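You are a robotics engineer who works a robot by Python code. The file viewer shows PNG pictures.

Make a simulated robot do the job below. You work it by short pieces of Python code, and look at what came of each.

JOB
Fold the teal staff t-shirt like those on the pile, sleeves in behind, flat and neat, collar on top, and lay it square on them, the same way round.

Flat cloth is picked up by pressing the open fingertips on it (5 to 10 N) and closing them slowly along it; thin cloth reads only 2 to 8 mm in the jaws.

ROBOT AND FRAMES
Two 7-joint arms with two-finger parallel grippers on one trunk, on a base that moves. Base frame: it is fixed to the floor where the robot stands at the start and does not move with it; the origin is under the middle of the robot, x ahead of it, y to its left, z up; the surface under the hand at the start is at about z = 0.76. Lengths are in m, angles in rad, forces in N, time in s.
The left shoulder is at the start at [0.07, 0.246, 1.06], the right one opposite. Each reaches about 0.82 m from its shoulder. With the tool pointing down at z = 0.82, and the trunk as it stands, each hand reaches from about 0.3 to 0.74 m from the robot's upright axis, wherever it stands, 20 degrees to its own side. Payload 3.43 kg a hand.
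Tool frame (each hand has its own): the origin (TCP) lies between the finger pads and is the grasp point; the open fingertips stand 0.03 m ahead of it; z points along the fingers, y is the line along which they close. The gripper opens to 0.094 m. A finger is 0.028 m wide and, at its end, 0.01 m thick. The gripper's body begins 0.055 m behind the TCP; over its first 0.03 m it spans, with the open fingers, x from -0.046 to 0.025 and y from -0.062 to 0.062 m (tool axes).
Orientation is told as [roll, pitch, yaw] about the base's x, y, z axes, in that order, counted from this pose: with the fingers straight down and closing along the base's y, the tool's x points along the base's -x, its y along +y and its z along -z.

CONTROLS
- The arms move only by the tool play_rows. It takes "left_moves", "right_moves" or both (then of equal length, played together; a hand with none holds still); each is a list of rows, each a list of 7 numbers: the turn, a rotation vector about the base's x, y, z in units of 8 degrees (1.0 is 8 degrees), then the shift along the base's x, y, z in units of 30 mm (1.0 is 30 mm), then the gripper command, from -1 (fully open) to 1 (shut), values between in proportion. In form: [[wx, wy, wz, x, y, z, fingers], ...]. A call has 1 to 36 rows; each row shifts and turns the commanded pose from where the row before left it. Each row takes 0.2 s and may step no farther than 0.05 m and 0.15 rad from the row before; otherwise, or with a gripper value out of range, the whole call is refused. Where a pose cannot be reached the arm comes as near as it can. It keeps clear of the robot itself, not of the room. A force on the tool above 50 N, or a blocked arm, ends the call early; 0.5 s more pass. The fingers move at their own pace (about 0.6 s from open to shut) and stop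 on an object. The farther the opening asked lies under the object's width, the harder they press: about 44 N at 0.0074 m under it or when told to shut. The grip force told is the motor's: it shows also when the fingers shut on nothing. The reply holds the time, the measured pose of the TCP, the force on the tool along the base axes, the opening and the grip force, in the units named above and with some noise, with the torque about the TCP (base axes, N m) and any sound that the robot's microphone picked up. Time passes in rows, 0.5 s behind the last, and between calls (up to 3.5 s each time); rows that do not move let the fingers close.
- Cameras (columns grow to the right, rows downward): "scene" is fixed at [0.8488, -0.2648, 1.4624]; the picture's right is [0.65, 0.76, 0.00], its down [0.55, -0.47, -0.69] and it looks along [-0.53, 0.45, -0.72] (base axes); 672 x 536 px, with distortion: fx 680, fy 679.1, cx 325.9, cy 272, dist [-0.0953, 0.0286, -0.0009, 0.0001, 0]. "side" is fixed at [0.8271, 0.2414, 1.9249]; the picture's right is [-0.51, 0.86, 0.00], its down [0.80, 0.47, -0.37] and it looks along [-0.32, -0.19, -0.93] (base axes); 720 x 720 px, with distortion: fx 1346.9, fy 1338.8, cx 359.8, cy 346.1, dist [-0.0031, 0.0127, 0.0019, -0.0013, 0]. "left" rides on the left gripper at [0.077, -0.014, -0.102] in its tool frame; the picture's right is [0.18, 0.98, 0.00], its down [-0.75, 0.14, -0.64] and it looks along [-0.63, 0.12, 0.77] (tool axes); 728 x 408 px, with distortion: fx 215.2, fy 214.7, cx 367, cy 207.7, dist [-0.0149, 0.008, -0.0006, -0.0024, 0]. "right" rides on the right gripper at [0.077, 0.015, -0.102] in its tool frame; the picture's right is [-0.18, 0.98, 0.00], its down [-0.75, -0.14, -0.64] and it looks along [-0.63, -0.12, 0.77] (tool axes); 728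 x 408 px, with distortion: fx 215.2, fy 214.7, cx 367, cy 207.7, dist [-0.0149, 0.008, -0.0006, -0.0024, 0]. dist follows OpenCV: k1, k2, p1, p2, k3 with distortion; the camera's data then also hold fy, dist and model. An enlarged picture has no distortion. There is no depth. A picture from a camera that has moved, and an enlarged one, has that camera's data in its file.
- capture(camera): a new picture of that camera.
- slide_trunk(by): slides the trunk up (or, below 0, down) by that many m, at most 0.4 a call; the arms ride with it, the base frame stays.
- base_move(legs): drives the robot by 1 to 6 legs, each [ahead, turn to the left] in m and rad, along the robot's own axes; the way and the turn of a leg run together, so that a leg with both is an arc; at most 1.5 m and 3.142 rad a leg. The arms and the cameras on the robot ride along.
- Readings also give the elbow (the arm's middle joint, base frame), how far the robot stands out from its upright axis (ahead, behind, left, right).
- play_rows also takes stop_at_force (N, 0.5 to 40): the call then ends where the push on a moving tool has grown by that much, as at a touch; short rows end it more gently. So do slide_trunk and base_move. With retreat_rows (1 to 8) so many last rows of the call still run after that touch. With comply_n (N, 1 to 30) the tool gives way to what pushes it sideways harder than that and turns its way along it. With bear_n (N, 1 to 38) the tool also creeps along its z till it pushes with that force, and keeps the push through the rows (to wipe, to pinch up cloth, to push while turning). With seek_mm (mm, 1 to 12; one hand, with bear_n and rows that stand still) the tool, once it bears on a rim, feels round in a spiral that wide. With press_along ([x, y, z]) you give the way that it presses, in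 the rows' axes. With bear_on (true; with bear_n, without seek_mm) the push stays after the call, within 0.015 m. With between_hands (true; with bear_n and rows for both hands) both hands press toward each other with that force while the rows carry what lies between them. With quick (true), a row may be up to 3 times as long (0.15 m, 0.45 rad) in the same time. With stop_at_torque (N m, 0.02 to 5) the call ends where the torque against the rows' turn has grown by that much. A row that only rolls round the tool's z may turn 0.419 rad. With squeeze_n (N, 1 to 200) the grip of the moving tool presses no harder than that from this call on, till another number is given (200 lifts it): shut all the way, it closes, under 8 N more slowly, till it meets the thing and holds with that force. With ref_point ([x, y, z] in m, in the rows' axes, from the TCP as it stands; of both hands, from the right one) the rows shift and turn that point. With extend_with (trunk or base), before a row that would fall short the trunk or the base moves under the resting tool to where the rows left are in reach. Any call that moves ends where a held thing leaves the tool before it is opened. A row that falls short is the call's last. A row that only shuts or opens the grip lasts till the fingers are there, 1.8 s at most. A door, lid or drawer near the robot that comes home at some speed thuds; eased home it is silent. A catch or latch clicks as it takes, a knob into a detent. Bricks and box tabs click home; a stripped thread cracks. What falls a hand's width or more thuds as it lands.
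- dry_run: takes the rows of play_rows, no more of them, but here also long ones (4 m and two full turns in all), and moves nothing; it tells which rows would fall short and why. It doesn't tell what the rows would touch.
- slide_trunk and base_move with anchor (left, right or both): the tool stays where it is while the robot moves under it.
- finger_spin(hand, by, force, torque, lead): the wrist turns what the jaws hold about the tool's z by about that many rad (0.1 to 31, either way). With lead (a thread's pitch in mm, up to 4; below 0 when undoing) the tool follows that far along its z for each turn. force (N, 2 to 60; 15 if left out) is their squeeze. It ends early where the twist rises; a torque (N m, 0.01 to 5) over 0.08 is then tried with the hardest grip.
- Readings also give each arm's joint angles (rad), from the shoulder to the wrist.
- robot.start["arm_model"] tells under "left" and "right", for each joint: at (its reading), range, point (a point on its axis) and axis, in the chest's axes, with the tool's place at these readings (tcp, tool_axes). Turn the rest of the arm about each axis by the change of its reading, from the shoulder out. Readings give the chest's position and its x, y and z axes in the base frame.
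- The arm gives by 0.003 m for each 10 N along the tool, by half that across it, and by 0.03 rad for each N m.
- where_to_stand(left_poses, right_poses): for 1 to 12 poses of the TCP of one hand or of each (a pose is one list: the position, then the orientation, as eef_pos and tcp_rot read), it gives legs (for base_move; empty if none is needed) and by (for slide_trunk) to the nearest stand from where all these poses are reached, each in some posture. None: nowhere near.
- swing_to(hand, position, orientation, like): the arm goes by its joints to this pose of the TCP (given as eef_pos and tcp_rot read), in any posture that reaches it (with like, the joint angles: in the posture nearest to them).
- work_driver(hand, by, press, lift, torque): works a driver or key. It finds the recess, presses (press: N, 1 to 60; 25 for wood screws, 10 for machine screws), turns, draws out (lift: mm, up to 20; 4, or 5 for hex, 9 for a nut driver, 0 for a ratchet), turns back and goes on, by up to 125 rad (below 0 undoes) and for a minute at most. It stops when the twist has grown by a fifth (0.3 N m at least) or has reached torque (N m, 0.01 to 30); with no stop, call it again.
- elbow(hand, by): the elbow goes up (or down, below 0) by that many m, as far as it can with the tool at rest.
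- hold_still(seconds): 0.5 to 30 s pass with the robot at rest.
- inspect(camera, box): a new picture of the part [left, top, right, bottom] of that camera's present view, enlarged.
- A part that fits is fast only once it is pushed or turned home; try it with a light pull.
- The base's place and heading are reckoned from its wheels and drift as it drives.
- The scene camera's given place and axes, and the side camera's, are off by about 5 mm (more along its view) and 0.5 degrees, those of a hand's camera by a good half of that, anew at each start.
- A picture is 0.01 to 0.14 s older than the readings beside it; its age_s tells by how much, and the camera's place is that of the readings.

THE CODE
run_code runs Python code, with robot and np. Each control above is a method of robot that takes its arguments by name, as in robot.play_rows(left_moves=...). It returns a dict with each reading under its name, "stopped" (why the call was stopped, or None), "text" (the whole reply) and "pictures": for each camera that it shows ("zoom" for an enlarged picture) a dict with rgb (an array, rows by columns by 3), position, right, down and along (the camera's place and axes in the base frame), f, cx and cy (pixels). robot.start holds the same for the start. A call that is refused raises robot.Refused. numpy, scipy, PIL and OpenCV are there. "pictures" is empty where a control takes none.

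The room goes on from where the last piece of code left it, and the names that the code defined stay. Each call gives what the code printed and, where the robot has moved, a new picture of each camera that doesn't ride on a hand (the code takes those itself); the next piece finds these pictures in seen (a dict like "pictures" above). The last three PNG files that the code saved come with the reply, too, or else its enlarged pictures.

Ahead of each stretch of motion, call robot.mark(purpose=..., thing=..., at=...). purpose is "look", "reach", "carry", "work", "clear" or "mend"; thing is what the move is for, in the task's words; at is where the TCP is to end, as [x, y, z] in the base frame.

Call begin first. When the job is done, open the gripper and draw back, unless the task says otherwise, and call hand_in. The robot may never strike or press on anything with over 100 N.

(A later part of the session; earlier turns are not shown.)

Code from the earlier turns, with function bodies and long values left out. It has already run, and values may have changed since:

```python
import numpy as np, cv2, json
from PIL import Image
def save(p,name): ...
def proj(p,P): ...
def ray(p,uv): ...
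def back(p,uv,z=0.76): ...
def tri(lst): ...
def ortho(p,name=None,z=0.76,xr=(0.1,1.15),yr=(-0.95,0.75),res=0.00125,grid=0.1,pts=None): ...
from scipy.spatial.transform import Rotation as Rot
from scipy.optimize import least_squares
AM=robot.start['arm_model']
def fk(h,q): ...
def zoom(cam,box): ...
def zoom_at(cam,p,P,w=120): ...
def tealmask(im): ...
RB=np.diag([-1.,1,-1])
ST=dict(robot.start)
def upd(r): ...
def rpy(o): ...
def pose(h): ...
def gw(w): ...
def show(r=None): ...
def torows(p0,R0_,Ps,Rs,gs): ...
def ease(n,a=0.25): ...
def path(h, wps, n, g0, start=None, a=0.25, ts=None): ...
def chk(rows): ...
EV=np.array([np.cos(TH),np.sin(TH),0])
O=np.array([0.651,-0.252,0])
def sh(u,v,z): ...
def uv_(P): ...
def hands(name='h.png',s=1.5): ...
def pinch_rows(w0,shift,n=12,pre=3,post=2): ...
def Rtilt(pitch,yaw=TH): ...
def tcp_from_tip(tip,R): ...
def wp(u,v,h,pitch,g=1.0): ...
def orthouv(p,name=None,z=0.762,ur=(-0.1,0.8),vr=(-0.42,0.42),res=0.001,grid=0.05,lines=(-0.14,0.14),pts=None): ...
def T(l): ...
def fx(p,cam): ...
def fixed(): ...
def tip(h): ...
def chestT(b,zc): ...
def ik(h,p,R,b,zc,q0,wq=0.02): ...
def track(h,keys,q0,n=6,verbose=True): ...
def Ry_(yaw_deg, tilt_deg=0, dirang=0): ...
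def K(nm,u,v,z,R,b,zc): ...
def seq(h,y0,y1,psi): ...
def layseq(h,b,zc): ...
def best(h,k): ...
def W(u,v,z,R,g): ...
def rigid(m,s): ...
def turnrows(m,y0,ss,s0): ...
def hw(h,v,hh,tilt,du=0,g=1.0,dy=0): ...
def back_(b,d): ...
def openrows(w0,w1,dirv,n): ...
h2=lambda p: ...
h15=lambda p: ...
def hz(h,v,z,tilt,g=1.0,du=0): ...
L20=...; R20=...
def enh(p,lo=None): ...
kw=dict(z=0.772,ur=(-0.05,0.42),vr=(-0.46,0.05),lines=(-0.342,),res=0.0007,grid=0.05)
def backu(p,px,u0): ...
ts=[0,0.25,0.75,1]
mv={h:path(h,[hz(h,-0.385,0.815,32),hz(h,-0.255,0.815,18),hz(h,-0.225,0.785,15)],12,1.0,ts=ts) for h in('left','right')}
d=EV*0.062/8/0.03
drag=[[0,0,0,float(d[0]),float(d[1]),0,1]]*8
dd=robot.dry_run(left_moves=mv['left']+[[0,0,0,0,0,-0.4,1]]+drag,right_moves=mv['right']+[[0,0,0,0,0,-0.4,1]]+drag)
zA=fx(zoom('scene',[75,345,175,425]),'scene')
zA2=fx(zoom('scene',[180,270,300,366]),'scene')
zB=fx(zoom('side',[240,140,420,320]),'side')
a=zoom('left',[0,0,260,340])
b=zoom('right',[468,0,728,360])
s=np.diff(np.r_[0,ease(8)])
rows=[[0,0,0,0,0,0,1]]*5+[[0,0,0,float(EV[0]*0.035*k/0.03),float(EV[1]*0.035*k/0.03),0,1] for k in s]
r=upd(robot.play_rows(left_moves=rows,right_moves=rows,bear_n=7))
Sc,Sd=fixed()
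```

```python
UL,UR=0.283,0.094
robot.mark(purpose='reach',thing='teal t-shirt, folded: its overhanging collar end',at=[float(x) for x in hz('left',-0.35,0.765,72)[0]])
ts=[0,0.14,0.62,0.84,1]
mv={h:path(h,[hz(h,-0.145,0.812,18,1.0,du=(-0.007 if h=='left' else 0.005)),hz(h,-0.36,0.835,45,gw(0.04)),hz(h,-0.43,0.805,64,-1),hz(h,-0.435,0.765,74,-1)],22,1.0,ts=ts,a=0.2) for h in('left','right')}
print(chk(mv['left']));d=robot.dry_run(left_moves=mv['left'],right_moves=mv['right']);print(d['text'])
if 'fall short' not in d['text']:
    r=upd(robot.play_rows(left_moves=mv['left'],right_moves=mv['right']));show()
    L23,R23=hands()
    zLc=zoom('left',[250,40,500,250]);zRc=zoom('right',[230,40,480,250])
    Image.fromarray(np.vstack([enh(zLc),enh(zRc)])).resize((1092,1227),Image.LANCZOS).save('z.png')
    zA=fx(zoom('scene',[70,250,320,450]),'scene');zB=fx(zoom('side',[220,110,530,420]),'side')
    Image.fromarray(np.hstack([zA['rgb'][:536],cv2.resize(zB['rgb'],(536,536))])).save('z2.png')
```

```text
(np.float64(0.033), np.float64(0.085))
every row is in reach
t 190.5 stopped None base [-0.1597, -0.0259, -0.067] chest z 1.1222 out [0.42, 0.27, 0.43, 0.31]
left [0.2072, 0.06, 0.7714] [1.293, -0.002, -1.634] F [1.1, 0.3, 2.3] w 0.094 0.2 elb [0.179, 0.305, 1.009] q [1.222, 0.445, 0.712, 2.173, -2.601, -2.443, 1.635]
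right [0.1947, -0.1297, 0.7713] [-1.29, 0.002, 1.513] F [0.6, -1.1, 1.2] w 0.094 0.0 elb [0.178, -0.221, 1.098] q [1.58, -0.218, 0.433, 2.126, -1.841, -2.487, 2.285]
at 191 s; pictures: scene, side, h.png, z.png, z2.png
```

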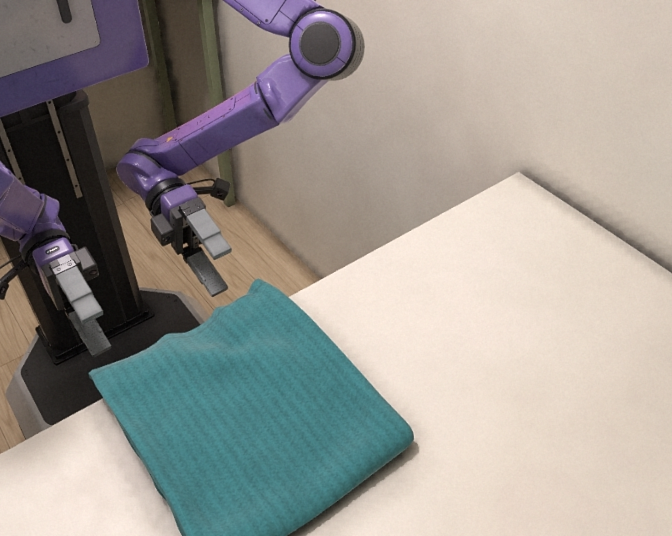

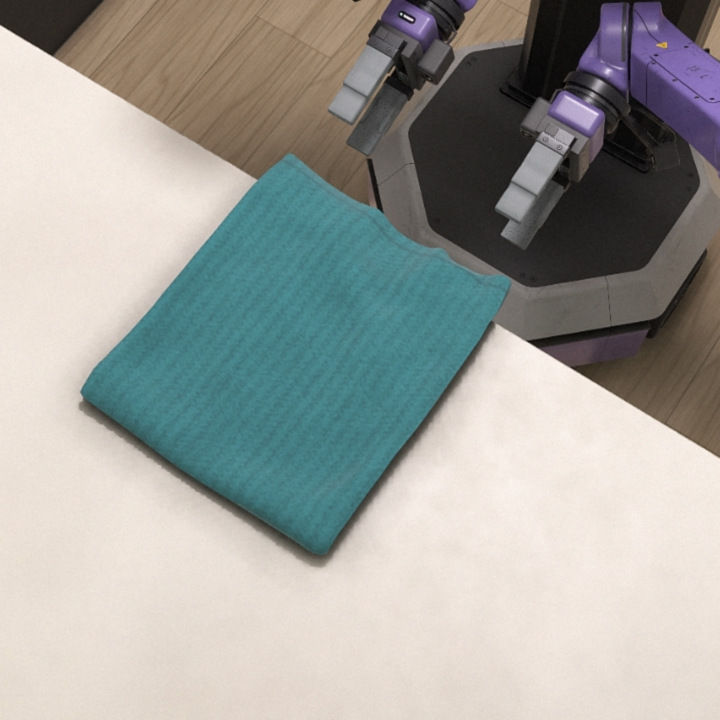

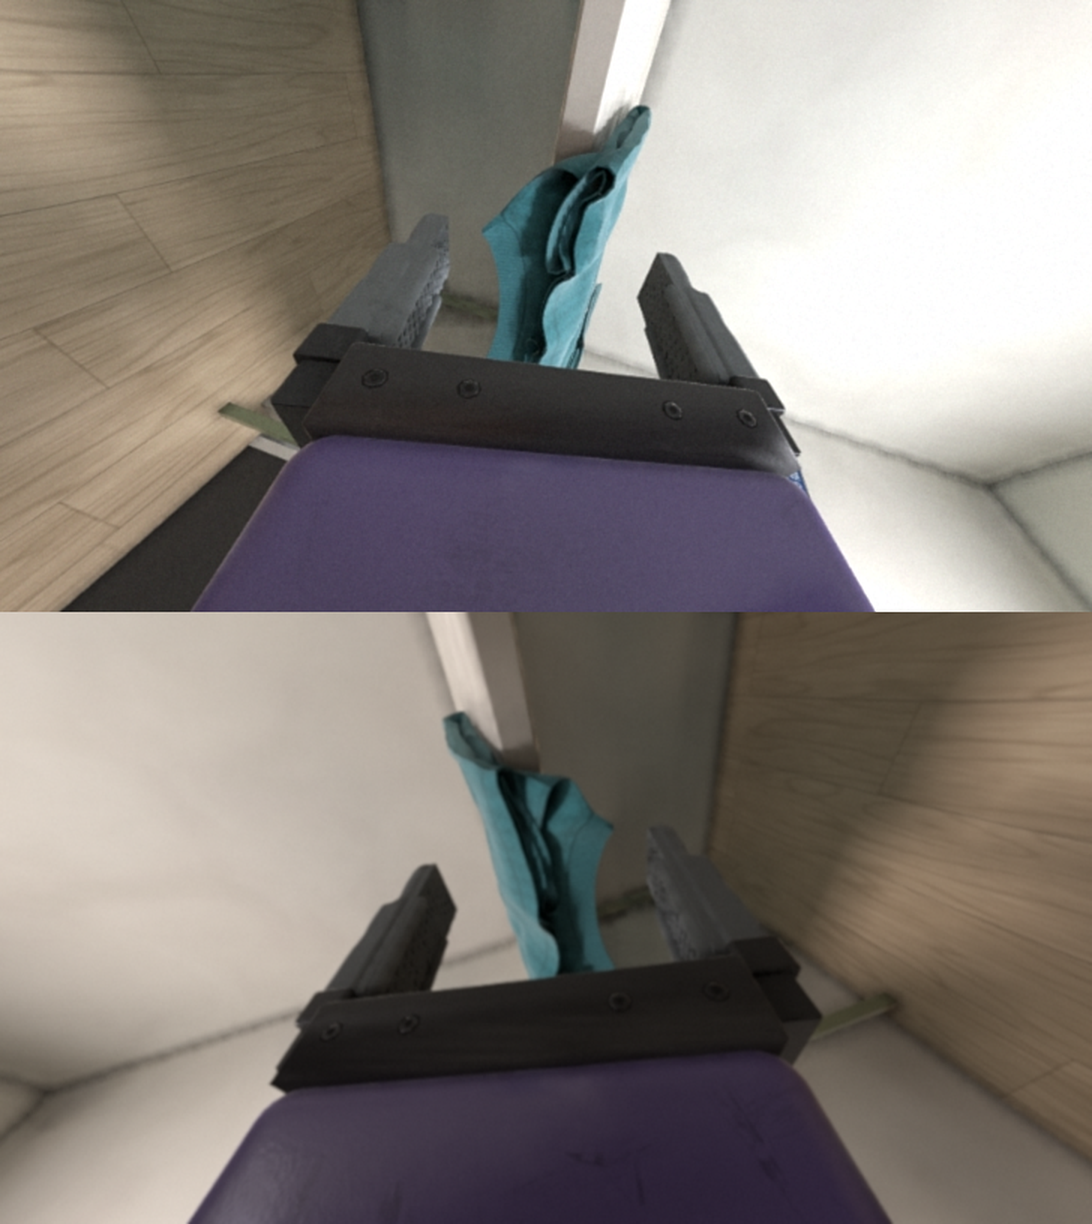

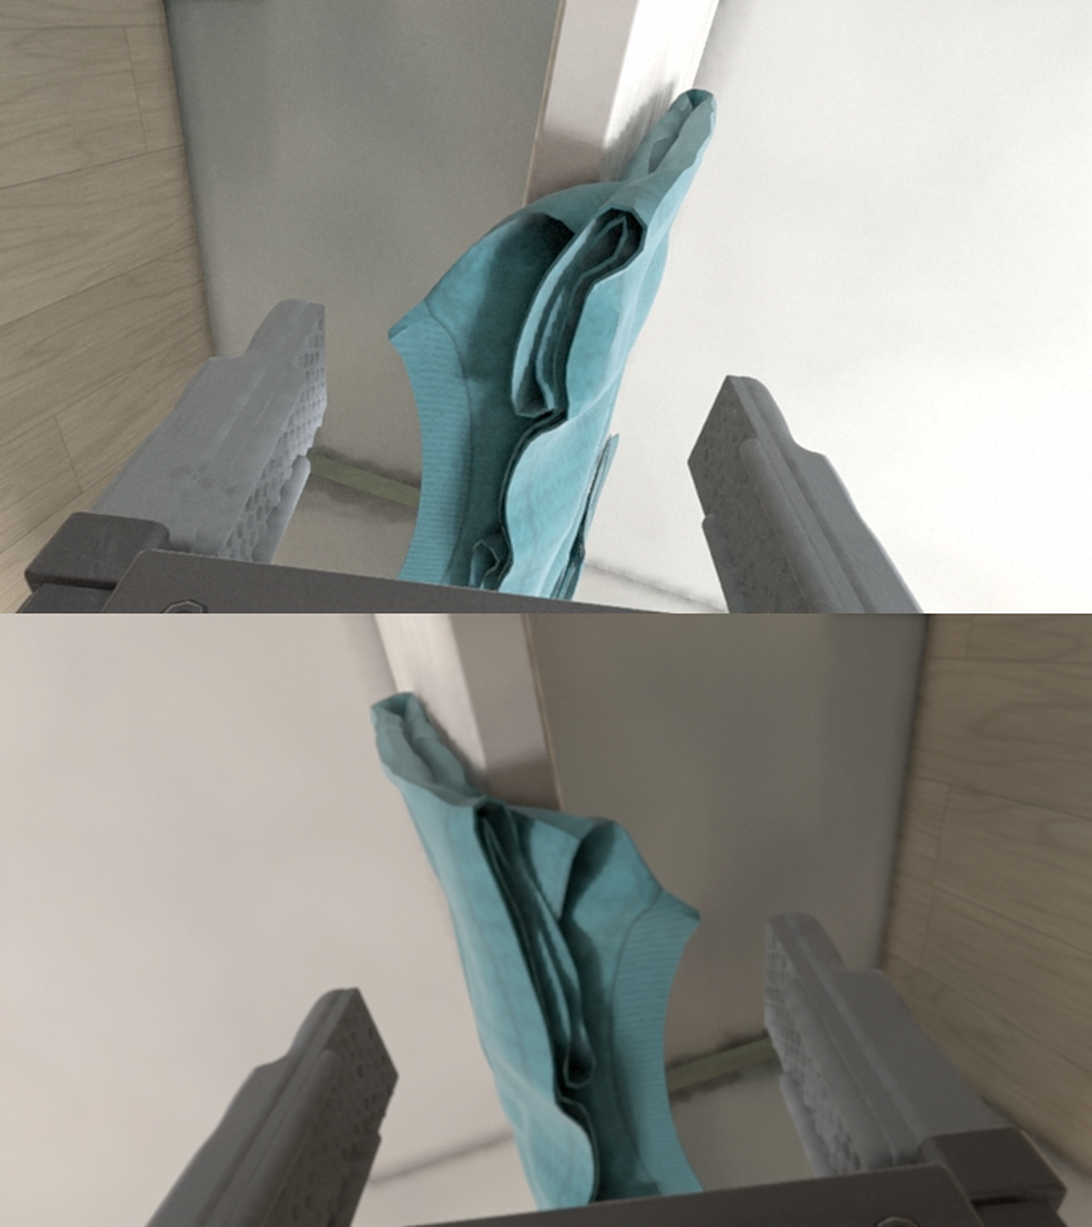

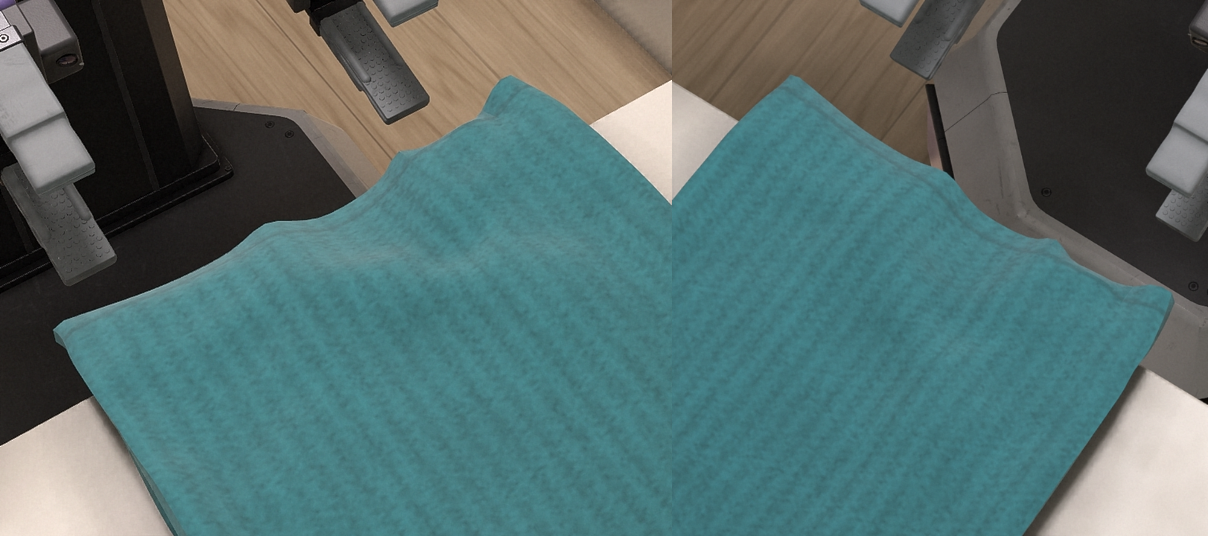

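```python
k=720/536
print('L hem corner',T([(zLc,h15((622,212))),(zA,(510,76)),(zB,((1170-672)*k,288*k))]))
print('R hem corner',T([(zRc,h15((487,800-613))),(zA,(56,328)),(zB,((793-672)*k,75*k))]))
for u in(0.255,0.27):print('L collar tip',backu(zLc,h15((390,333)),u))
for u in(0.11,0.125):print('R collar tip',backu(zRc,h15((698,915-613)),u))
print('L shoulder corner',backu(zLc,h15((545,215)),0.308),'R shoulder corner',backu(zRc,h15((600,820-613)),0.065),backu(zRc,h15((582,835-613)),0.065))
def backv(p,px,v0):
    o,d=ray(p,px);t=(v0-(o-O)@EV)/(d@EV);X=o+d*t;return uv_(X),round(X[2],4)
print('table top/bottom edge',backv(zLc,h15((612,100)),-0.34),backv(zLc,h15((543,100)),-0.34),backv(zRc,h15((478,740-613)),-0.34),backv(zRc,h15((548,740-613)),-0.34))
# table edge from the two earlier downward views
print('edge',[uv_(back(L20,(a/1.5,b/1.5),0.759)) for a,b in((234,2),(270,112))],[uv_(back(R20,(a/1.5,(b-612)/1.5),0.759)) for a,b in((843,614),(813,736))])
print(uv_(tip('left')),tip('left')[2],uv_(tip('right')),tip('right')[2])
```

```text
L hem corner ((0.3126, -0.384), np.float64(0.772), array([0.0035, 0.0003, 0.0036]))
R hem corner ((0.0571, -0.3809), np.float64(0.7666), array([0.0011, 0.002 , 0.0013]))
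L collar tip ((0.255, -0.3751), np.float64(0.7027))
L collar tip ((0.27, -0.4019), np.float64(0.7144))
R collar tip ((0.11, -0.3781), np.float64(0.7076))
R collar tip ((0.125, -0.3481), np.float64(0.6949))
L shoulder corner ((0.308, -0.3771), np.float64(0.7492)) R shoulder corner ((0.065, -0.4013), np.float64(0.7424)) ((0.065, -0.4089), np.float64(0.7496))
table top/bottom edge ((0.3353, -0.34), np.float64(0.7555)) ((0.3306, -0.34), np.float64(0.7342)) ((0.0499, -0.34), np.float64(0.761)) ((0.0549, -0.34), np.float64(0.739))
edge [(0.3424, -0.3414), (0.3148, -0.3418)] [(0.0311, -0.3378), (0.0633, -0.3396)]
(0.2834, -0.4337) 0.7631729026398814 (0.0935, -0.4343) 0.7629863903755503
at 191 s; pictures: none, as the robot has not moved
```

```python
UL,UR=0.288,0.086
mv={h:path(h,[hz(h,-0.395,0.747,77,-1),hz(h,-0.335,0.745,78,-1)],9,-1) for h in('left','right')}
cl={}
for h in('left','right'):
    p0,R0_,_=hz(h,-0.335,0.745,78)
    ws=[0.085,0.074,0.062,0.050,0.038,0.027,0.017,0.008,0,0,0]
    vs=[-0.339,-0.343,-0.346,-0.348,-0.349,-0.3495,-0.3495,-0.3495,-0.3495,-0.3495,-0.3495]
    zs=[0.746,0.748,0.751,0.754,0.758,0.762,0.765,0.767,0.768,0.768,0.768]
    cl[h]=torows(p0,R0_,[hz(h,v,z,78)[0] for v,z in zip(vs,zs)],[R0_]*len(ws),[gw(w) for w in ws])
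d=robot.dry_run(left_moves=mv['left']+cl['left'],right_moves=mv['right']+cl['right']);print(d['text'])
if 'fall short' not in d['text']:
    r=upd(robot.play_rows(left_moves=mv['left'],right_moves=mv['right']));show()
    print(uv_(tip('left')),tip('left')[2],uv_(tip('right')),tip('right')[2])
    L24,R24=hands()
```

```text
every row is in reach
t 192.8 stopped None base [-0.1596, -0.0259, -0.067] chest z 1.1231 out [0.5, 0.27, 0.35, 0.31]
left [0.3056, 0.0581, 0.7515] [1.361, -0.002, -1.634] F [0.3, 0.0, 1.6] w 0.094 0.0 elb [0.211, 0.235, 1.068] q [1.47, 0.187, 0.51, 1.909, -2.512, -2.136, 1.765]
right [0.2936, -0.1431, 0.7517] [-1.363, 0.0, 1.505] F [0.4, -0.7, 0.7] w 0.094 0.0 elb [0.182, -0.241, 1.1] q [1.587, -0.155, 0.363, 1.864, -2.199, -2.105, 1.993]
(0.2877, -0.3349) 0.7452521915906585 (0.0861, -0.3342) 0.7455108759526636
at 193 s; pictures: scene, side, h.png
```

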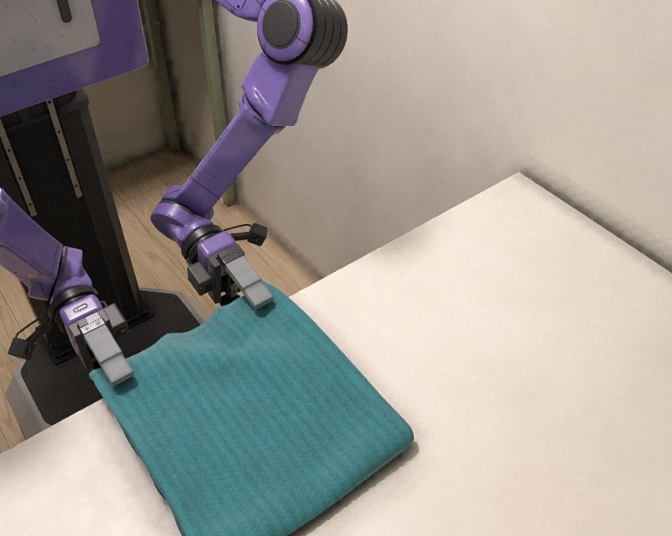

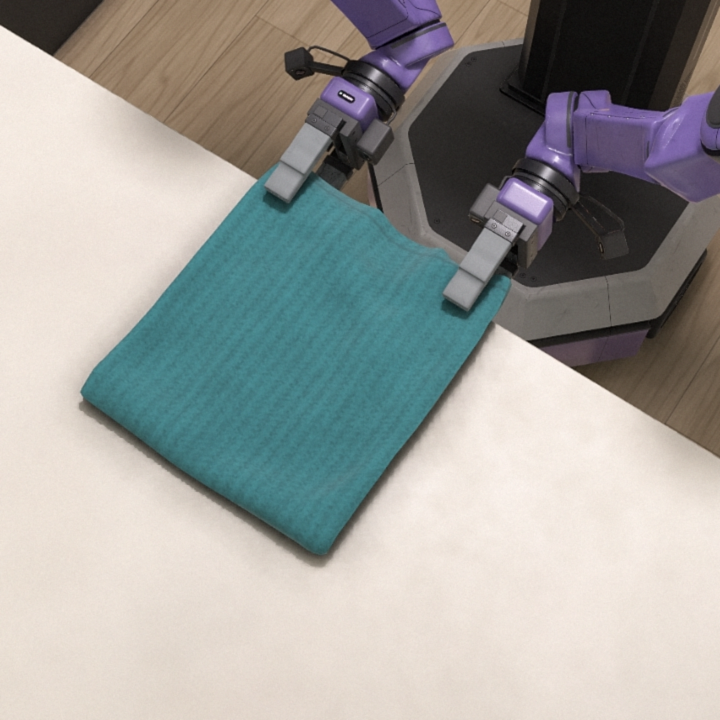

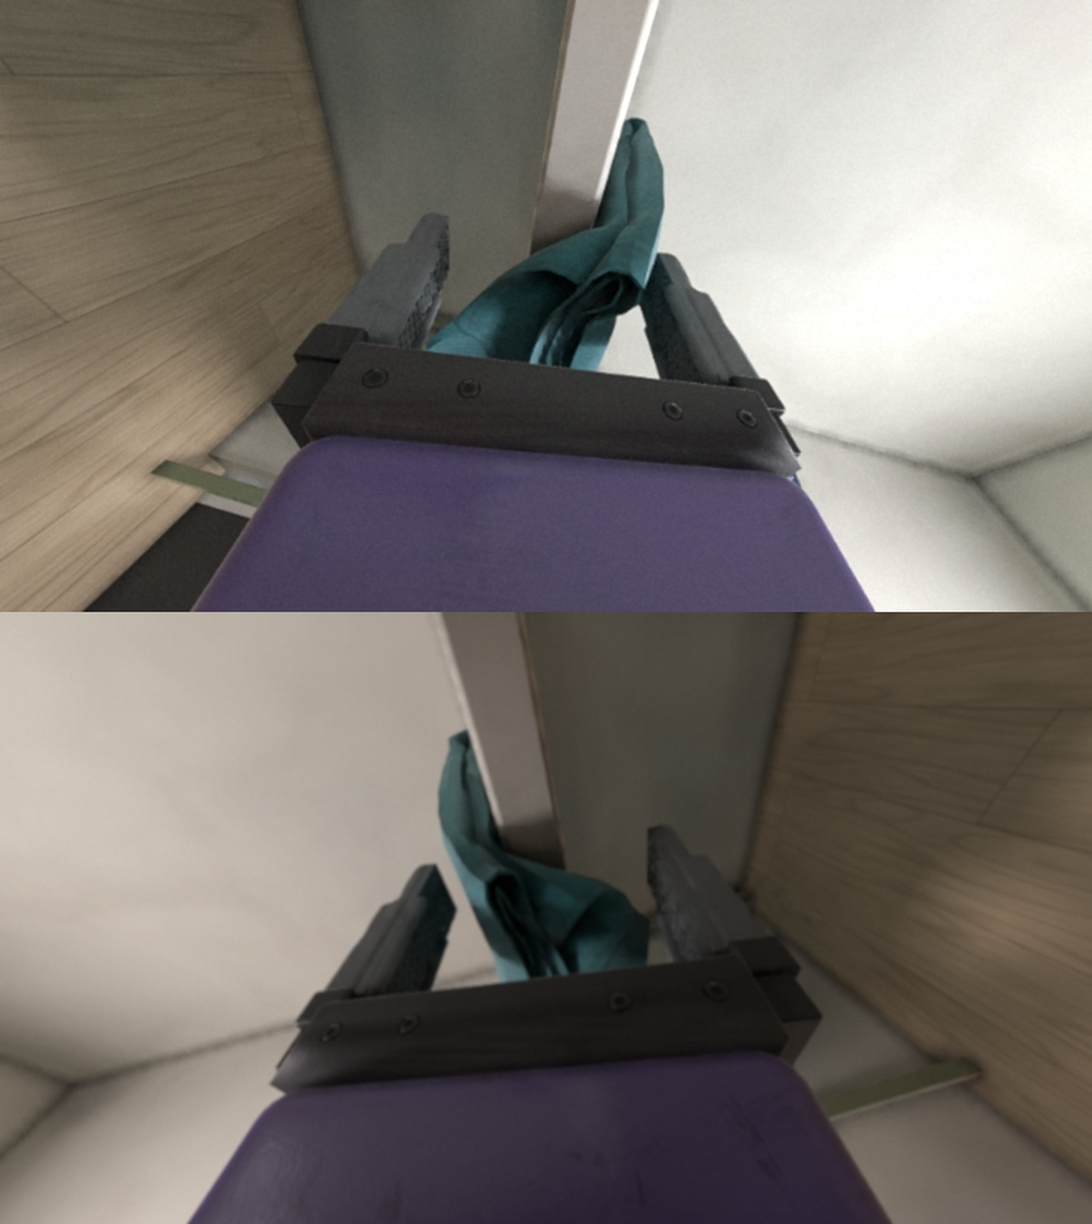

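```python
print(np.round(cl['left'],3)); print(np.round(cl['right'],3))
show()
pl,pr=hands()
```

```text
[[ 0.     0.     0.    -0.133  0.008  0.033 -0.809]
 [ 0.     0.     0.    -0.133  0.008  0.067 -0.574]
 [ 0.     0.     0.    -0.1    0.006  0.1   -0.319]
 [ 0.     0.     0.    -0.067  0.004  0.1   -0.064]
 [ 0.     0.     0.    -0.033  0.002  0.133  0.191]
 [ 0.     0.     0.    -0.017  0.001  0.133  0.426]
 [ 0.     0.     0.     0.     0.     0.1    0.638]
 [ 0.     0.     0.     0.     0.     0.067  0.83 ]
 [ 0.     0.     0.     0.     0.     0.033  1.   ]
 [ 0.     0.     0.     0.     0.     0.     1.   ]
 [ 0.     0.     0.     0.     0.     0.     1.   ]]
[[ 0.     0.     0.    -0.133  0.008  0.033 -0.809]
 [ 0.     0.     0.    -0.133  0.008  0.067 -0.574]
 [ 0.     0.     0.    -0.1    0.006  0.1   -0.319]
 [ 0.     0.     0.    -0.067  0.004  0.1   -0.064]
 [ 0.     0.     0.    -0.033  0.002  0.133  0.191]
 [ 0.     0.     0.    -0.017  0.001  0.133  0.426]
 [ 0.     0.     0.     0.     0.     0.1    0.638]
 [ 0.     0.     0.     0.     0.     0.067  0.83 ]
 [ 0.     0.     0.     0.     0.     0.033  1.   ]
 [ 0.     0.     0.     0.     0.     0.     1.   ]
 [ 0.     0.     0.     0.     0.     0.     1.   ]]
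t 192.8 stopped None base [-0.1596, -0.0259, -0.067] chest z 1.1231 out [0.5, 0.27, 0.35, 0.31]
left [0.3056, 0.0581, 0.7515] [1.361, -0.002, -1.634] F [0.3, 0.0, 1.6] w 0.094 0.0 elb [0.211, 0.235, 1.068] q [1.47, 0.187, 0.51, 1.909, -2.512, -2.136, 1.765]
right [0.2936, -0.1431, 0.7517] [-1.363, 0.0, 1.505] F [0.4, -0.7, 0.7] w 0.094 0.0 elb [0.182, -0.241, 1.1] q [1.587, -0.155, 0.363, 1.864, -2.199, -2.105, 1.993]
at 193 s; pictures: h.png
```

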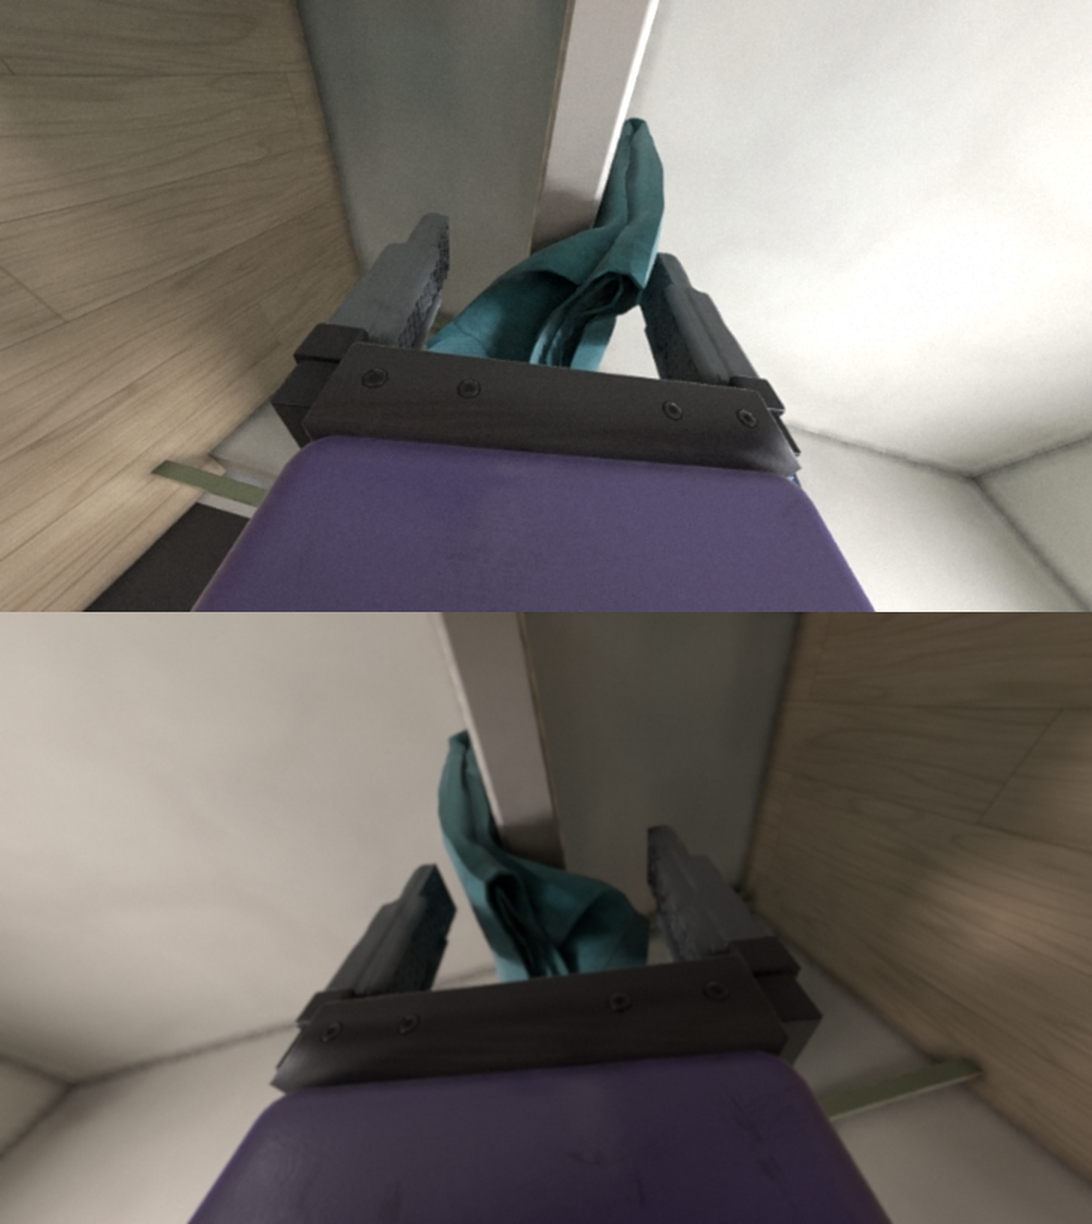

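```python
show()
robot.mark(purpose='reach',thing='teal staff t-shirt (shoulder corners of the folded packet)',at=[float(x) for x in pose('right')[0]+np.array([-0.0145,0.001,0.023])])
r=upd(robot.play_rows(left_moves=cl['left'],right_moves=cl['right']))
show()
pl,pr=hands()
```

```text
t 192.8 stopped None base [-0.1596, -0.0259, -0.067] chest z 1.1231 out [0.5, 0.27, 0.35, 0.31]
left [0.3056, 0.0581, 0.7515] [1.361, -0.002, -1.634] F [0.3, 0.0, 1.6] w 0.094 0.0 elb [0.211, 0.235, 1.068] q [1.47, 0.187, 0.51, 1.909, -2.512, -2.136, 1.765]
right [0.2936, -0.1431, 0.7517] [-1.363, 0.0, 1.505] F [0.4, -0.7, 0.7] w 0.094 0.0 elb [0.182, -0.241, 1.1] q [1.587, -0.155, 0.363, 1.864, -2.199, -2.105, 1.993]
t 195.0 stopped None base [-0.1596, -0.0259, -0.067] chest z 1.123 out [0.48, 0.27, 0.37, 0.31]
left [0.291, 0.0588, 0.7748] [1.358, 0.0, -1.635] F [0.8, 0.5, 1.7] w 0.0092 44.2 elb [0.212, 0.248, 1.08] q [1.508, 0.232, 0.536, 2.019, -2.48, -2.21, 1.761]
right [0.2791, -0.1421, 0.7746] [-1.36, 0.002, 1.506] F [0.8, -0.9, 0.2] w 0.012 43.7 elb [0.183, -0.247, 1.117] q [1.644, -0.131, 0.401, 1.972, -2.147, -2.18, 2.018]
at 196 s; pictures: scene, side, h.png
```

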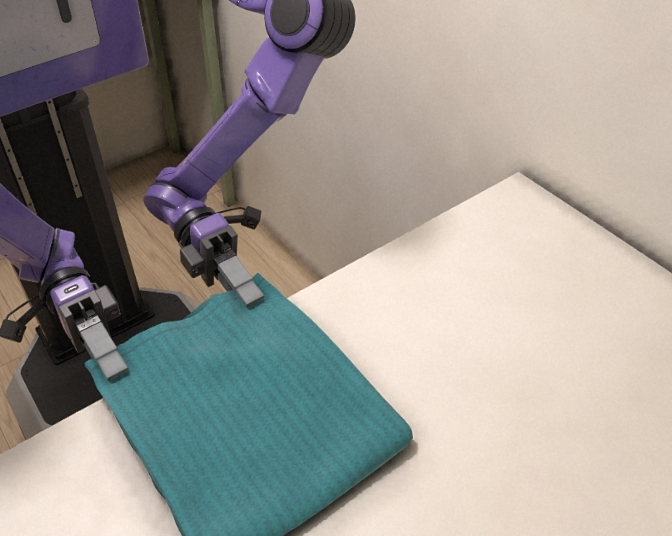

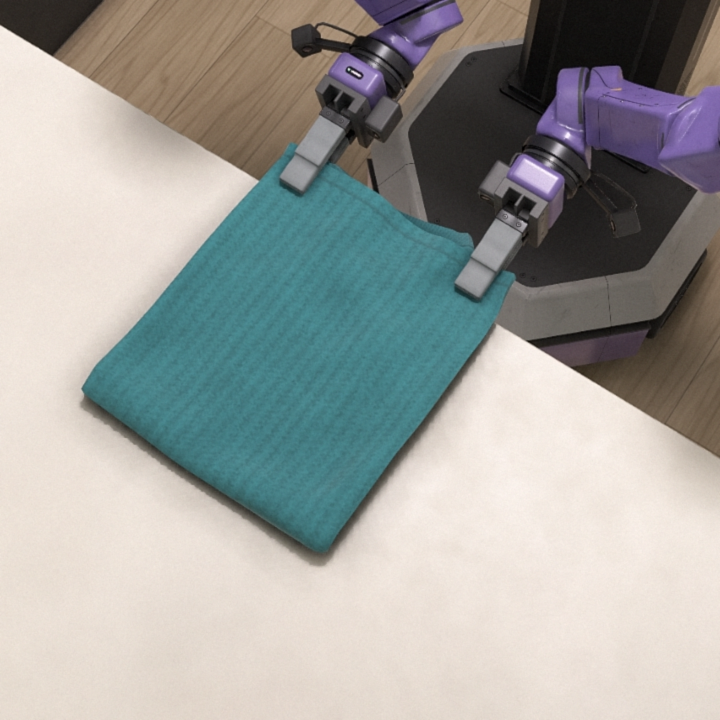

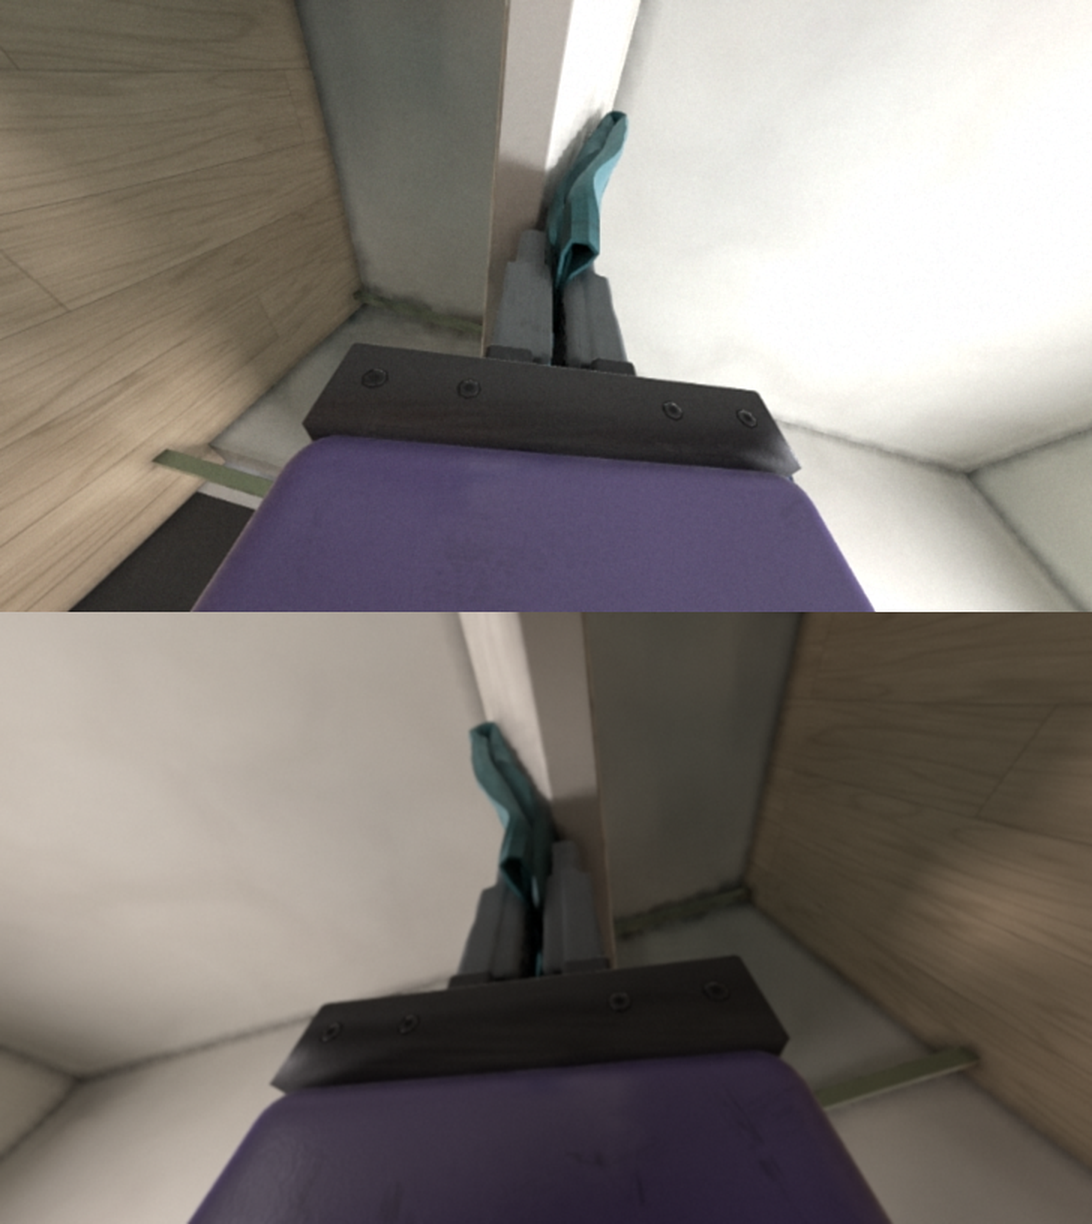

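```python
for h in ['left','right']:
    print(h,np.round(np.array(AM[h]['range']),2).tolist(), np.round(uv_(tip(h)),4), np.round(tip(h),4))
print([k for k in ST.keys()])
```

```text
left [[-1.15, 2.97], [-0.4, 2.57], [-2.57, 2.57], [0.03, 2.51], [-2.86, 2.86], [-2.86, 2.86], [-3.0, 3.0]] [ 0.2875 -0.3495] [0.3203 0.0569 0.7685]
right [[-1.15, 2.97], [-0.4, 2.57], [-2.57, 2.57], [0.03, 2.51], [-2.86, 2.86], [-2.86, 2.86], [-3.0, 3.0]] [ 0.0862 -0.3487] [ 0.3084 -0.144   0.7683]
['stopped', 'text', 't', 'left_eef_pos', 'left_tcp_rot', 'left_force', 'left_torque', 'left_gripper_width', 'left_gripper_force', 'left_joint angles', 'left_elbow', 'right_eef_pos', 'right_tcp_rot', 'right_force', 'right_torque', 'right_gripper_width', 'right_gripper_force', 'right_joint angles', 'right_elbow', 'trunk travel left (down, up)', 'robot x, y, heading', 'stands out', 'chest position', 'chest axes', 'pictures', 'arm_model', "left joints allow a turn about the tool's z of", "right joints allow a turn about the tool's z of", 'stopped in row 8 (right hand)', 'left_mean force', 'right_mean force', 'stopped in row 5 (left hand)', 'stopped in row 6 (right hand)', 'stopped in row 6 (left hand)', 'stopped in row 8 (left hand)', 'stopped in row 7 (left hand)']
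at 196 s; pictures: none, as the robot has not moved
```

```python
import time
HS=0.1007
def laykeys(h,b,zc,vc=0.075,t=(25,30,50,62,66,66)):
    s=1 if h=='left' else -1;yw=0 if h=='left' else 180;v=vc-s*HS
    return [K(n,u,v,z,Ry_(yw,tt,-90),b,zc) for (n,u,z),tt in zip([('hang',-0.44,1.14),('touch',-0.44,1.08),('mid',-0.29,0.99),('low',-0.20,0.88),('laid',-0.176,0.822),('out',-0.10,0.85)],t)]
def ikm(h,p,R,b,zc,q0,wq=0.01,m=0.15):
    Rc,tc=chestT(b,zc);pl=Rc.inv().apply(np.array(p)-tc);Rl=(Rc.inv()*R).as_matrix()@RB
    lo,hi=np.array(AM[h]['range']).T
    q0=np.clip(q0,lo+1e-3,hi-1e-3)
    def f(q):
        t,M,pp=fk(h,q)
        return np.r_[(t-pl)*10,Rot.from_matrix(M@Rl.T).as_rotvec()*2,(q-q0)*wq,0.15*np.maximum(0,m-(q-lo)),0.15*np.maximum(0,m-(hi-q))]
    s=least_squares(f,q0,bounds=(lo,hi),max_nfev=40);t,M,pp=fk(h,s.x)
    return s.x,np.linalg.norm(t-pl),np.linalg.norm(s.fun[3:6])/2,Rc.apply(pp)+tc,min((s.x-lo).min(),(hi-s.x).min())
b0=np.array(ST['robot x, y, heading']);zc0=ST['chest position'][2]
def pair(uc,vc,z,psi,tilt):
    # psi: turn of the pair from the present (deg, CCW); fingers lean toward dirang=psi (+ = CCW), i.e. away from the back of the packet
    out={}
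    for h,s,yw in [('left',1,-90),('right',-1,90)]:
        a=np.radians(psi);u=uc+s*HS*np.cos(a);v=vc-s*HS*np.sin(a)
        R=Ry_(yw+psi,tilt,psi);out[h]=(tcp_from_tip(sh(u,v,z),R),R)
    return out
qs={}
for h in ['left','right']:
    keys=[]
    for nm,a in [('now',(0.187,-0.349,0.768,0,78)),('l1',(0.187,-0.33,0.88,0,55)),('l2',(0.187,-0.29,1.02,0,22)),('l3',(0.187,-0.28,1.13,10,0)),('t45',(0.16,-0.31,1.15,45,-10)),('t90',(0.10,-0.35,1.15,90,-25))]:
        p,R=pair(*a)[h];keys.append((nm,p,R,b0,zc0))
    qs[h]=track(h,keys,ST[h+'_joint angles'])[-1][0]
print(np.round(pair(0.1,-0.35,1.15,90,-25)['left'][1].as_rotvec(),3),np.round(Ry_(0,25,-90).as_rotvec(),3))
```

```text
l now        [ 1.5   0.23  0.54  2.01 -2.48 -2.21  1.76] err 0.000 elb [0.21 0.25 1.08] wr [0.11 0.07 0.81]
l l1         [ 2.14  0.41  0.66  2.34 -2.23 -1.45  1.18] err 0.000 elb [0.18 0.3  1.25] wr [0.16 0.07 1.01]
l l2         [ 2.37  0.58  0.97  1.89 -0.96 -1.34 -0.03] err 0.000 elb [0.13 0.34 1.29] wr [0.3  0.06 1.22]
l l3         [ 2.41  0.37  1.01  1.35 -0.15 -1.95  0.  ] err 0.000 elb [0.13 0.28 1.32] wr [0.37 0.05 1.35]
l t45        [ 2.62  0.33  0.91  1.52  0.15 -1.84  0.61] err 0.000 elb [0.09 0.28 1.36] wr [0.31 0.03 1.37]
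l t90        [ 2.86  0.21  0.9   1.78  0.26 -1.19  1.16] err 0.000 elb [0.03 0.24 1.39] wr [ 0.21 -0.03  1.35]
r now        [ 1.64 -0.13  0.4   1.97 -2.15 -2.18  2.02] err 0.000 elb [ 0.18 -0.25  1.12] wr [ 0.09 -0.13  0.81]
r l1         [ 2.27  0.12  0.61  2.29 -2.15 -1.31  1.34] err 0.000 elb [ 0.13 -0.31  1.29] wr [ 0.15 -0.13  1.01]
r l2         [ 2.43  0.44  0.9   1.85 -0.89 -1.23 -0.06] err 0.000 elb [ 0.08 -0.39  1.32] wr [ 0.28 -0.14  1.22]
r l3         [ 2.3   0.22  1.04  1.09 -0.13 -2.02 -0.37] err 0.000 elb [ 0.12 -0.33  1.3 ] wr [ 0.39 -0.15  1.35]
r t45        [ 2.1  -0.12  1.09  0.39  0.24 -2.73 -0.71] err 0.000 elb [ 0.15 -0.23  1.25] wr [ 0.45 -0.12  1.37]
r t90        [ 2.11 -0.15  1.23  0.6  -0.01 -2.86 -1.25] err 0.000 elb [ 0.15 -0.22  1.26] wr [ 0.41 -0.04  1.35]
[-0.436  0.014 -0.062] [-0.436  0.014 -0.062]
at 196 s; pictures: none, as the robot has not moved
```

```python
t0=time.time();res=[]
def evalstand(b,zc,verbose=False,t=(25,30,50,62,66,66)):
    out={}
    for h in ['right','left']:
        q=qs[h].copy();we=0;wm=9;L=[]
        for k in laykeys(h,b,zc,t=t):
            q,e,er,pp,m=ikm(h,k[1],k[2],b,zc,q);we=max(we,e+0.1*er);wm=min(wm,m);L.append((q,pp))
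            if verbose: print(h[0],k[0].ljust(6),np.round(q,2),'err %.3f m %.2f'%(e+0.1*er,m),'elb',np.round(pp[3],2),'wr',np.round(pp[5],2))
            elif we>0.01: break
        out[h]=(we,wm,L)
        if we>0.01 and not verbose: return None
    return out
for x in [0.2,0.26]:
  for y in [-0.42,-0.34,-0.26,-0.18]:
    for hd in [-0.45,-0.3,-0.15,0,0.15]:
      for zc in [1.14,1.24]:
        o=evalstand(np.array([x,y,hd]),zc)
        if o: res.append((x,y,hd,zc,o['left'][0],o['left'][1],o['right'][0],o['right'][1]))
        if time.time()-t0>150: break
for r_ in res: print(np.round(r_,3))
print(time.time()-t0)
```

```text
10.693917036056519
at 196 s; pictures: none, as the robot has not moved
```

```python
for b,zc in [((0.26,-0.26,-0.15),1.14),((0.26,-0.26,0.1),1.24),((0.26,-0.42,0.1),1.14)]:
    print(b,zc);o=evalstand(np.array(b),zc,True)
print(np.round(AM['right']['point'],3),np.round(AM['right']['axis'],2),AM['right']['at'])
```

```text
(0.26, -0.26, -0.15) 1.14
r hang   [ 1.97  0.64  1.51  1.14 -0.63 -2.71 -1.71] err 0.000 m 0.15 elb [ 0.5  -0.7   1.24] wr [ 0.8  -0.61  1.34]
r touch  [ 1.85  0.7   1.53  1.29 -0.81 -2.62 -1.69] err 0.000 m 0.24 elb [ 0.5  -0.71  1.2 ] wr [ 0.81 -0.59  1.27]
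r mid    [ 1.82  0.23  1.17  1.24 -0.72 -2.63 -1.27] err 0.000 m 0.23 elb [ 0.57 -0.59  1.2 ] wr [ 0.82 -0.38  1.13]
r low    [ 1.48 -0.25  1.04  0.68 -0.85 -2.66 -1.25] err 0.000 m 0.15 elb [ 0.58 -0.46  1.1 ] wr [ 0.83 -0.27  0.98]
r laid   [ 1.14 -0.4   1.55  0.34 -1.69 -2.59 -1.45] err 0.015 m 0.00 elb [ 0.54 -0.41  1.03] wr [ 0.81 -0.25  0.92]
r out    [ 1.21 -0.4   1.52  0.54 -1.33 -2.86 -1.14] err 0.047 m 0.00 elb [ 0.55 -0.41  1.05] wr [ 0.79 -0.19  0.96]
l hang   [ 2.1  -0.4   1.57  0.97 -0.68 -1.25  1.83] err 0.057 m 0.00 elb [ 0.56 -0.2   1.27] wr [ 0.6  -0.53  1.32]
l touch  [ 1.93 -0.4   1.57  1.03 -0.88 -1.16  1.85] err 0.038 m 0.00 elb [ 0.58 -0.2   1.23] wr [ 0.6  -0.54  1.26]
l mid    [ 1.7   0.2   1.44  1.84 -1.5  -0.67  1.99] err 0.000 m 0.60 elb [ 0.65 -0.04  1.17] wr [ 0.62 -0.37  1.13]
l low    [ 1.29  0.58  1.37  2.04 -1.97 -0.33  1.77] err 0.000 m 0.48 elb [0.63 0.07 1.06] wr [ 0.62 -0.26  0.98]
l laid   [ 1.24  0.62  1.21  1.95 -2.09 -0.04  1.62] err 0.000 m 0.56 elb [0.62 0.08 1.05] wr [ 0.63 -0.23  0.91]
l out    [ 0.95  0.95  1.58  2.14 -1.28 -0.35  0.8 ] err 0.000 m 0.38 elb [0.55 0.16 1.03] wr [ 0.63 -0.15  0.94]
(0.26, -0.26, 0.1) 1.24
r hang   [ 1.9   1.21  1.44  1.62 -0.8  -2.57 -1.64] err 0.000 m 0.29 elb [ 0.5  -0.74  1.28] wr [ 0.8  -0.61  1.34]
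r touch  [ 1.77  1.21  1.42  1.68 -1.02 -2.42 -1.67] err 0.000 m 0.44 elb [ 0.51 -0.75  1.26] wr [ 0.81 -0.59  1.27]
r mid    [ 1.7   0.63  1.08  1.54 -0.9  -2.49 -1.13] err 0.000 m 0.37 elb [ 0.62 -0.62  1.26] wr [ 0.82 -0.38  1.13]
r low    [ 1.36  0.11  1.02  0.94 -0.94 -2.51 -1.09] err 0.000 m 0.35 elb [ 0.63 -0.48  1.16] wr [ 0.83 -0.27  0.98]
r laid   [ 1.05 -0.26  0.97  0.2  -1.24 -2.28 -1.49] err 0.004 m 0.15 elb [ 0.57 -0.38  1.09] wr [ 0.82 -0.24  0.91]
r out    [ 1.08 -0.36  1.26  0.2  -1.4  -2.42 -1.4 ] err 0.024 m 0.04 elb [ 0.57 -0.35  1.11] wr [ 0.81 -0.17  0.96]
l hang   [ 1.84 -0.4   1.57  1.28 -1.07 -0.93  1.77] err 0.122 m 0.00 elb [ 0.56 -0.12  1.31] wr [ 0.59 -0.46  1.31]
l touch  [ 1.57 -0.4   1.57  1.29 -1.35 -0.9   1.79] err 0.109 m 0.00 elb [ 0.57 -0.12  1.24] wr [ 0.59 -0.46  1.24]
l mid    [ 1.35 -0.11  1.44  1.53 -1.51 -0.68  1.62] err 0.000 m 0.29 elb [ 0.59 -0.04  1.18] wr [ 0.62 -0.37  1.13]
l low    [ 0.91  0.24  1.51  1.59 -1.41 -0.48  0.89] err 0.000 m 0.64 elb [0.53 0.05 1.06] wr [ 0.62 -0.26  0.98]
l laid   [ 0.64  0.26  1.69  1.44 -1.17 -0.59  0.43] err 0.000 m 0.66 elb [0.47 0.06 1.01] wr [ 0.63 -0.23  0.91]
l out    [ 0.66  0.51  1.74  1.66 -1.09 -0.66  0.44] err 0.000 m 0.82 elb [0.46 0.12 1.03] wr [ 0.63 -0.15  0.94]
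(0.26, -0.42, 0.1) 1.14
r hang   [ 2.29  0.77  1.15  1.52 -0.24 -2.71 -1.24] err 0.000 m 0.15 elb [ 0.55 -0.82  1.28] wr [ 0.8  -0.61  1.34]
r touch  [ 2.15  0.79  1.17  1.62 -0.41 -2.65 -1.2 ] err 0.000 m 0.21 elb [ 0.56 -0.83  1.25] wr [ 0.81 -0.59  1.27]
r mid    [ 1.96  0.12  0.97  1.26 -0.31 -2.64 -0.98] err 0.000 m 0.22 elb [ 0.63 -0.64  1.23] wr [ 0.82 -0.38  1.13]
r low    [ 1.45 -0.4   0.86  0.43 -0.36 -2.86 -0.98] err 0.007 m 0.00 elb [ 0.59 -0.5   1.09] wr [ 0.82 -0.27  0.99]
r laid   [ 1.22 -0.4   1.34  0.36 -1.01 -2.86 -0.99] err 0.040 m 0.00 elb [ 0.58 -0.5   1.04] wr [ 0.79 -0.27  0.93]
r out    [ 1.31 -0.4   1.37  0.52 -0.92 -2.86 -0.92] err 0.082 m 0.00 elb [ 0.58 -0.49  1.07] wr [ 0.77 -0.23  0.98]
l hang   [ 2.34 -0.35  1.46  1.13 -0.24 -1.35  1.63] err 0.000 m 0.05 elb [ 0.51 -0.28  1.32] wr [ 0.6  -0.6   1.34]
l touch  [ 2.17 -0.27  1.47  1.35 -0.54 -1.11  1.65] err 0.000 m 0.13 elb [ 0.54 -0.25  1.29] wr [ 0.6  -0.58  1.27]
l mid    [ 1.88  0.41  1.28  2.06 -0.99 -0.51  1.36] err 0.000 m 0.45 elb [ 0.56 -0.05  1.22] wr [ 0.62 -0.37  1.13]
l low    [ 1.3   0.8   1.37  2.09 -0.91 -0.5   0.65] err 0.000 m 0.43 elb [0.5  0.04 1.07] wr [ 0.62 -0.26  0.98]
l laid   [ 1.    0.85  1.5   1.96 -0.74 -0.59  0.3 ] err 0.000 m 0.55 elb [0.46 0.05 1.02] wr [ 0.63 -0.23  0.91]
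l out    [ 1.01  1.07  1.58  2.02 -0.55 -0.79  0.23] err 0.000 m 0.49 elb [0.42 0.08 1.05] wr [ 0.63 -0.15  0.94]
[[ 0.07  -0.177  0.   ]
 [ 0.07  -0.246  0.   ]
 [ 0.104 -0.3    0.059]
 [ 0.204 -0.403  0.205]
 [ 0.263 -0.309  0.211]
 [ 0.344 -0.099  0.178]
 [ 0.344 -0.099  0.123]] [[ 0.   -1.    0.  ]
 [ 0.86  0.   -0.5 ]
 [ 0.4  -0.62  0.68]
 [-0.64  0.35  0.69]
 [ 0.36  0.92 -0.14]
 [ 0.86  0.13 -0.5 ]
 [-0.   -0.   -1.  ]] [2.6152, 0.66253, 1.10706, 2.12145, -0.24295, -1.71531, 1.72351]
at 196 s; pictures: none, as the robot has not moved
```

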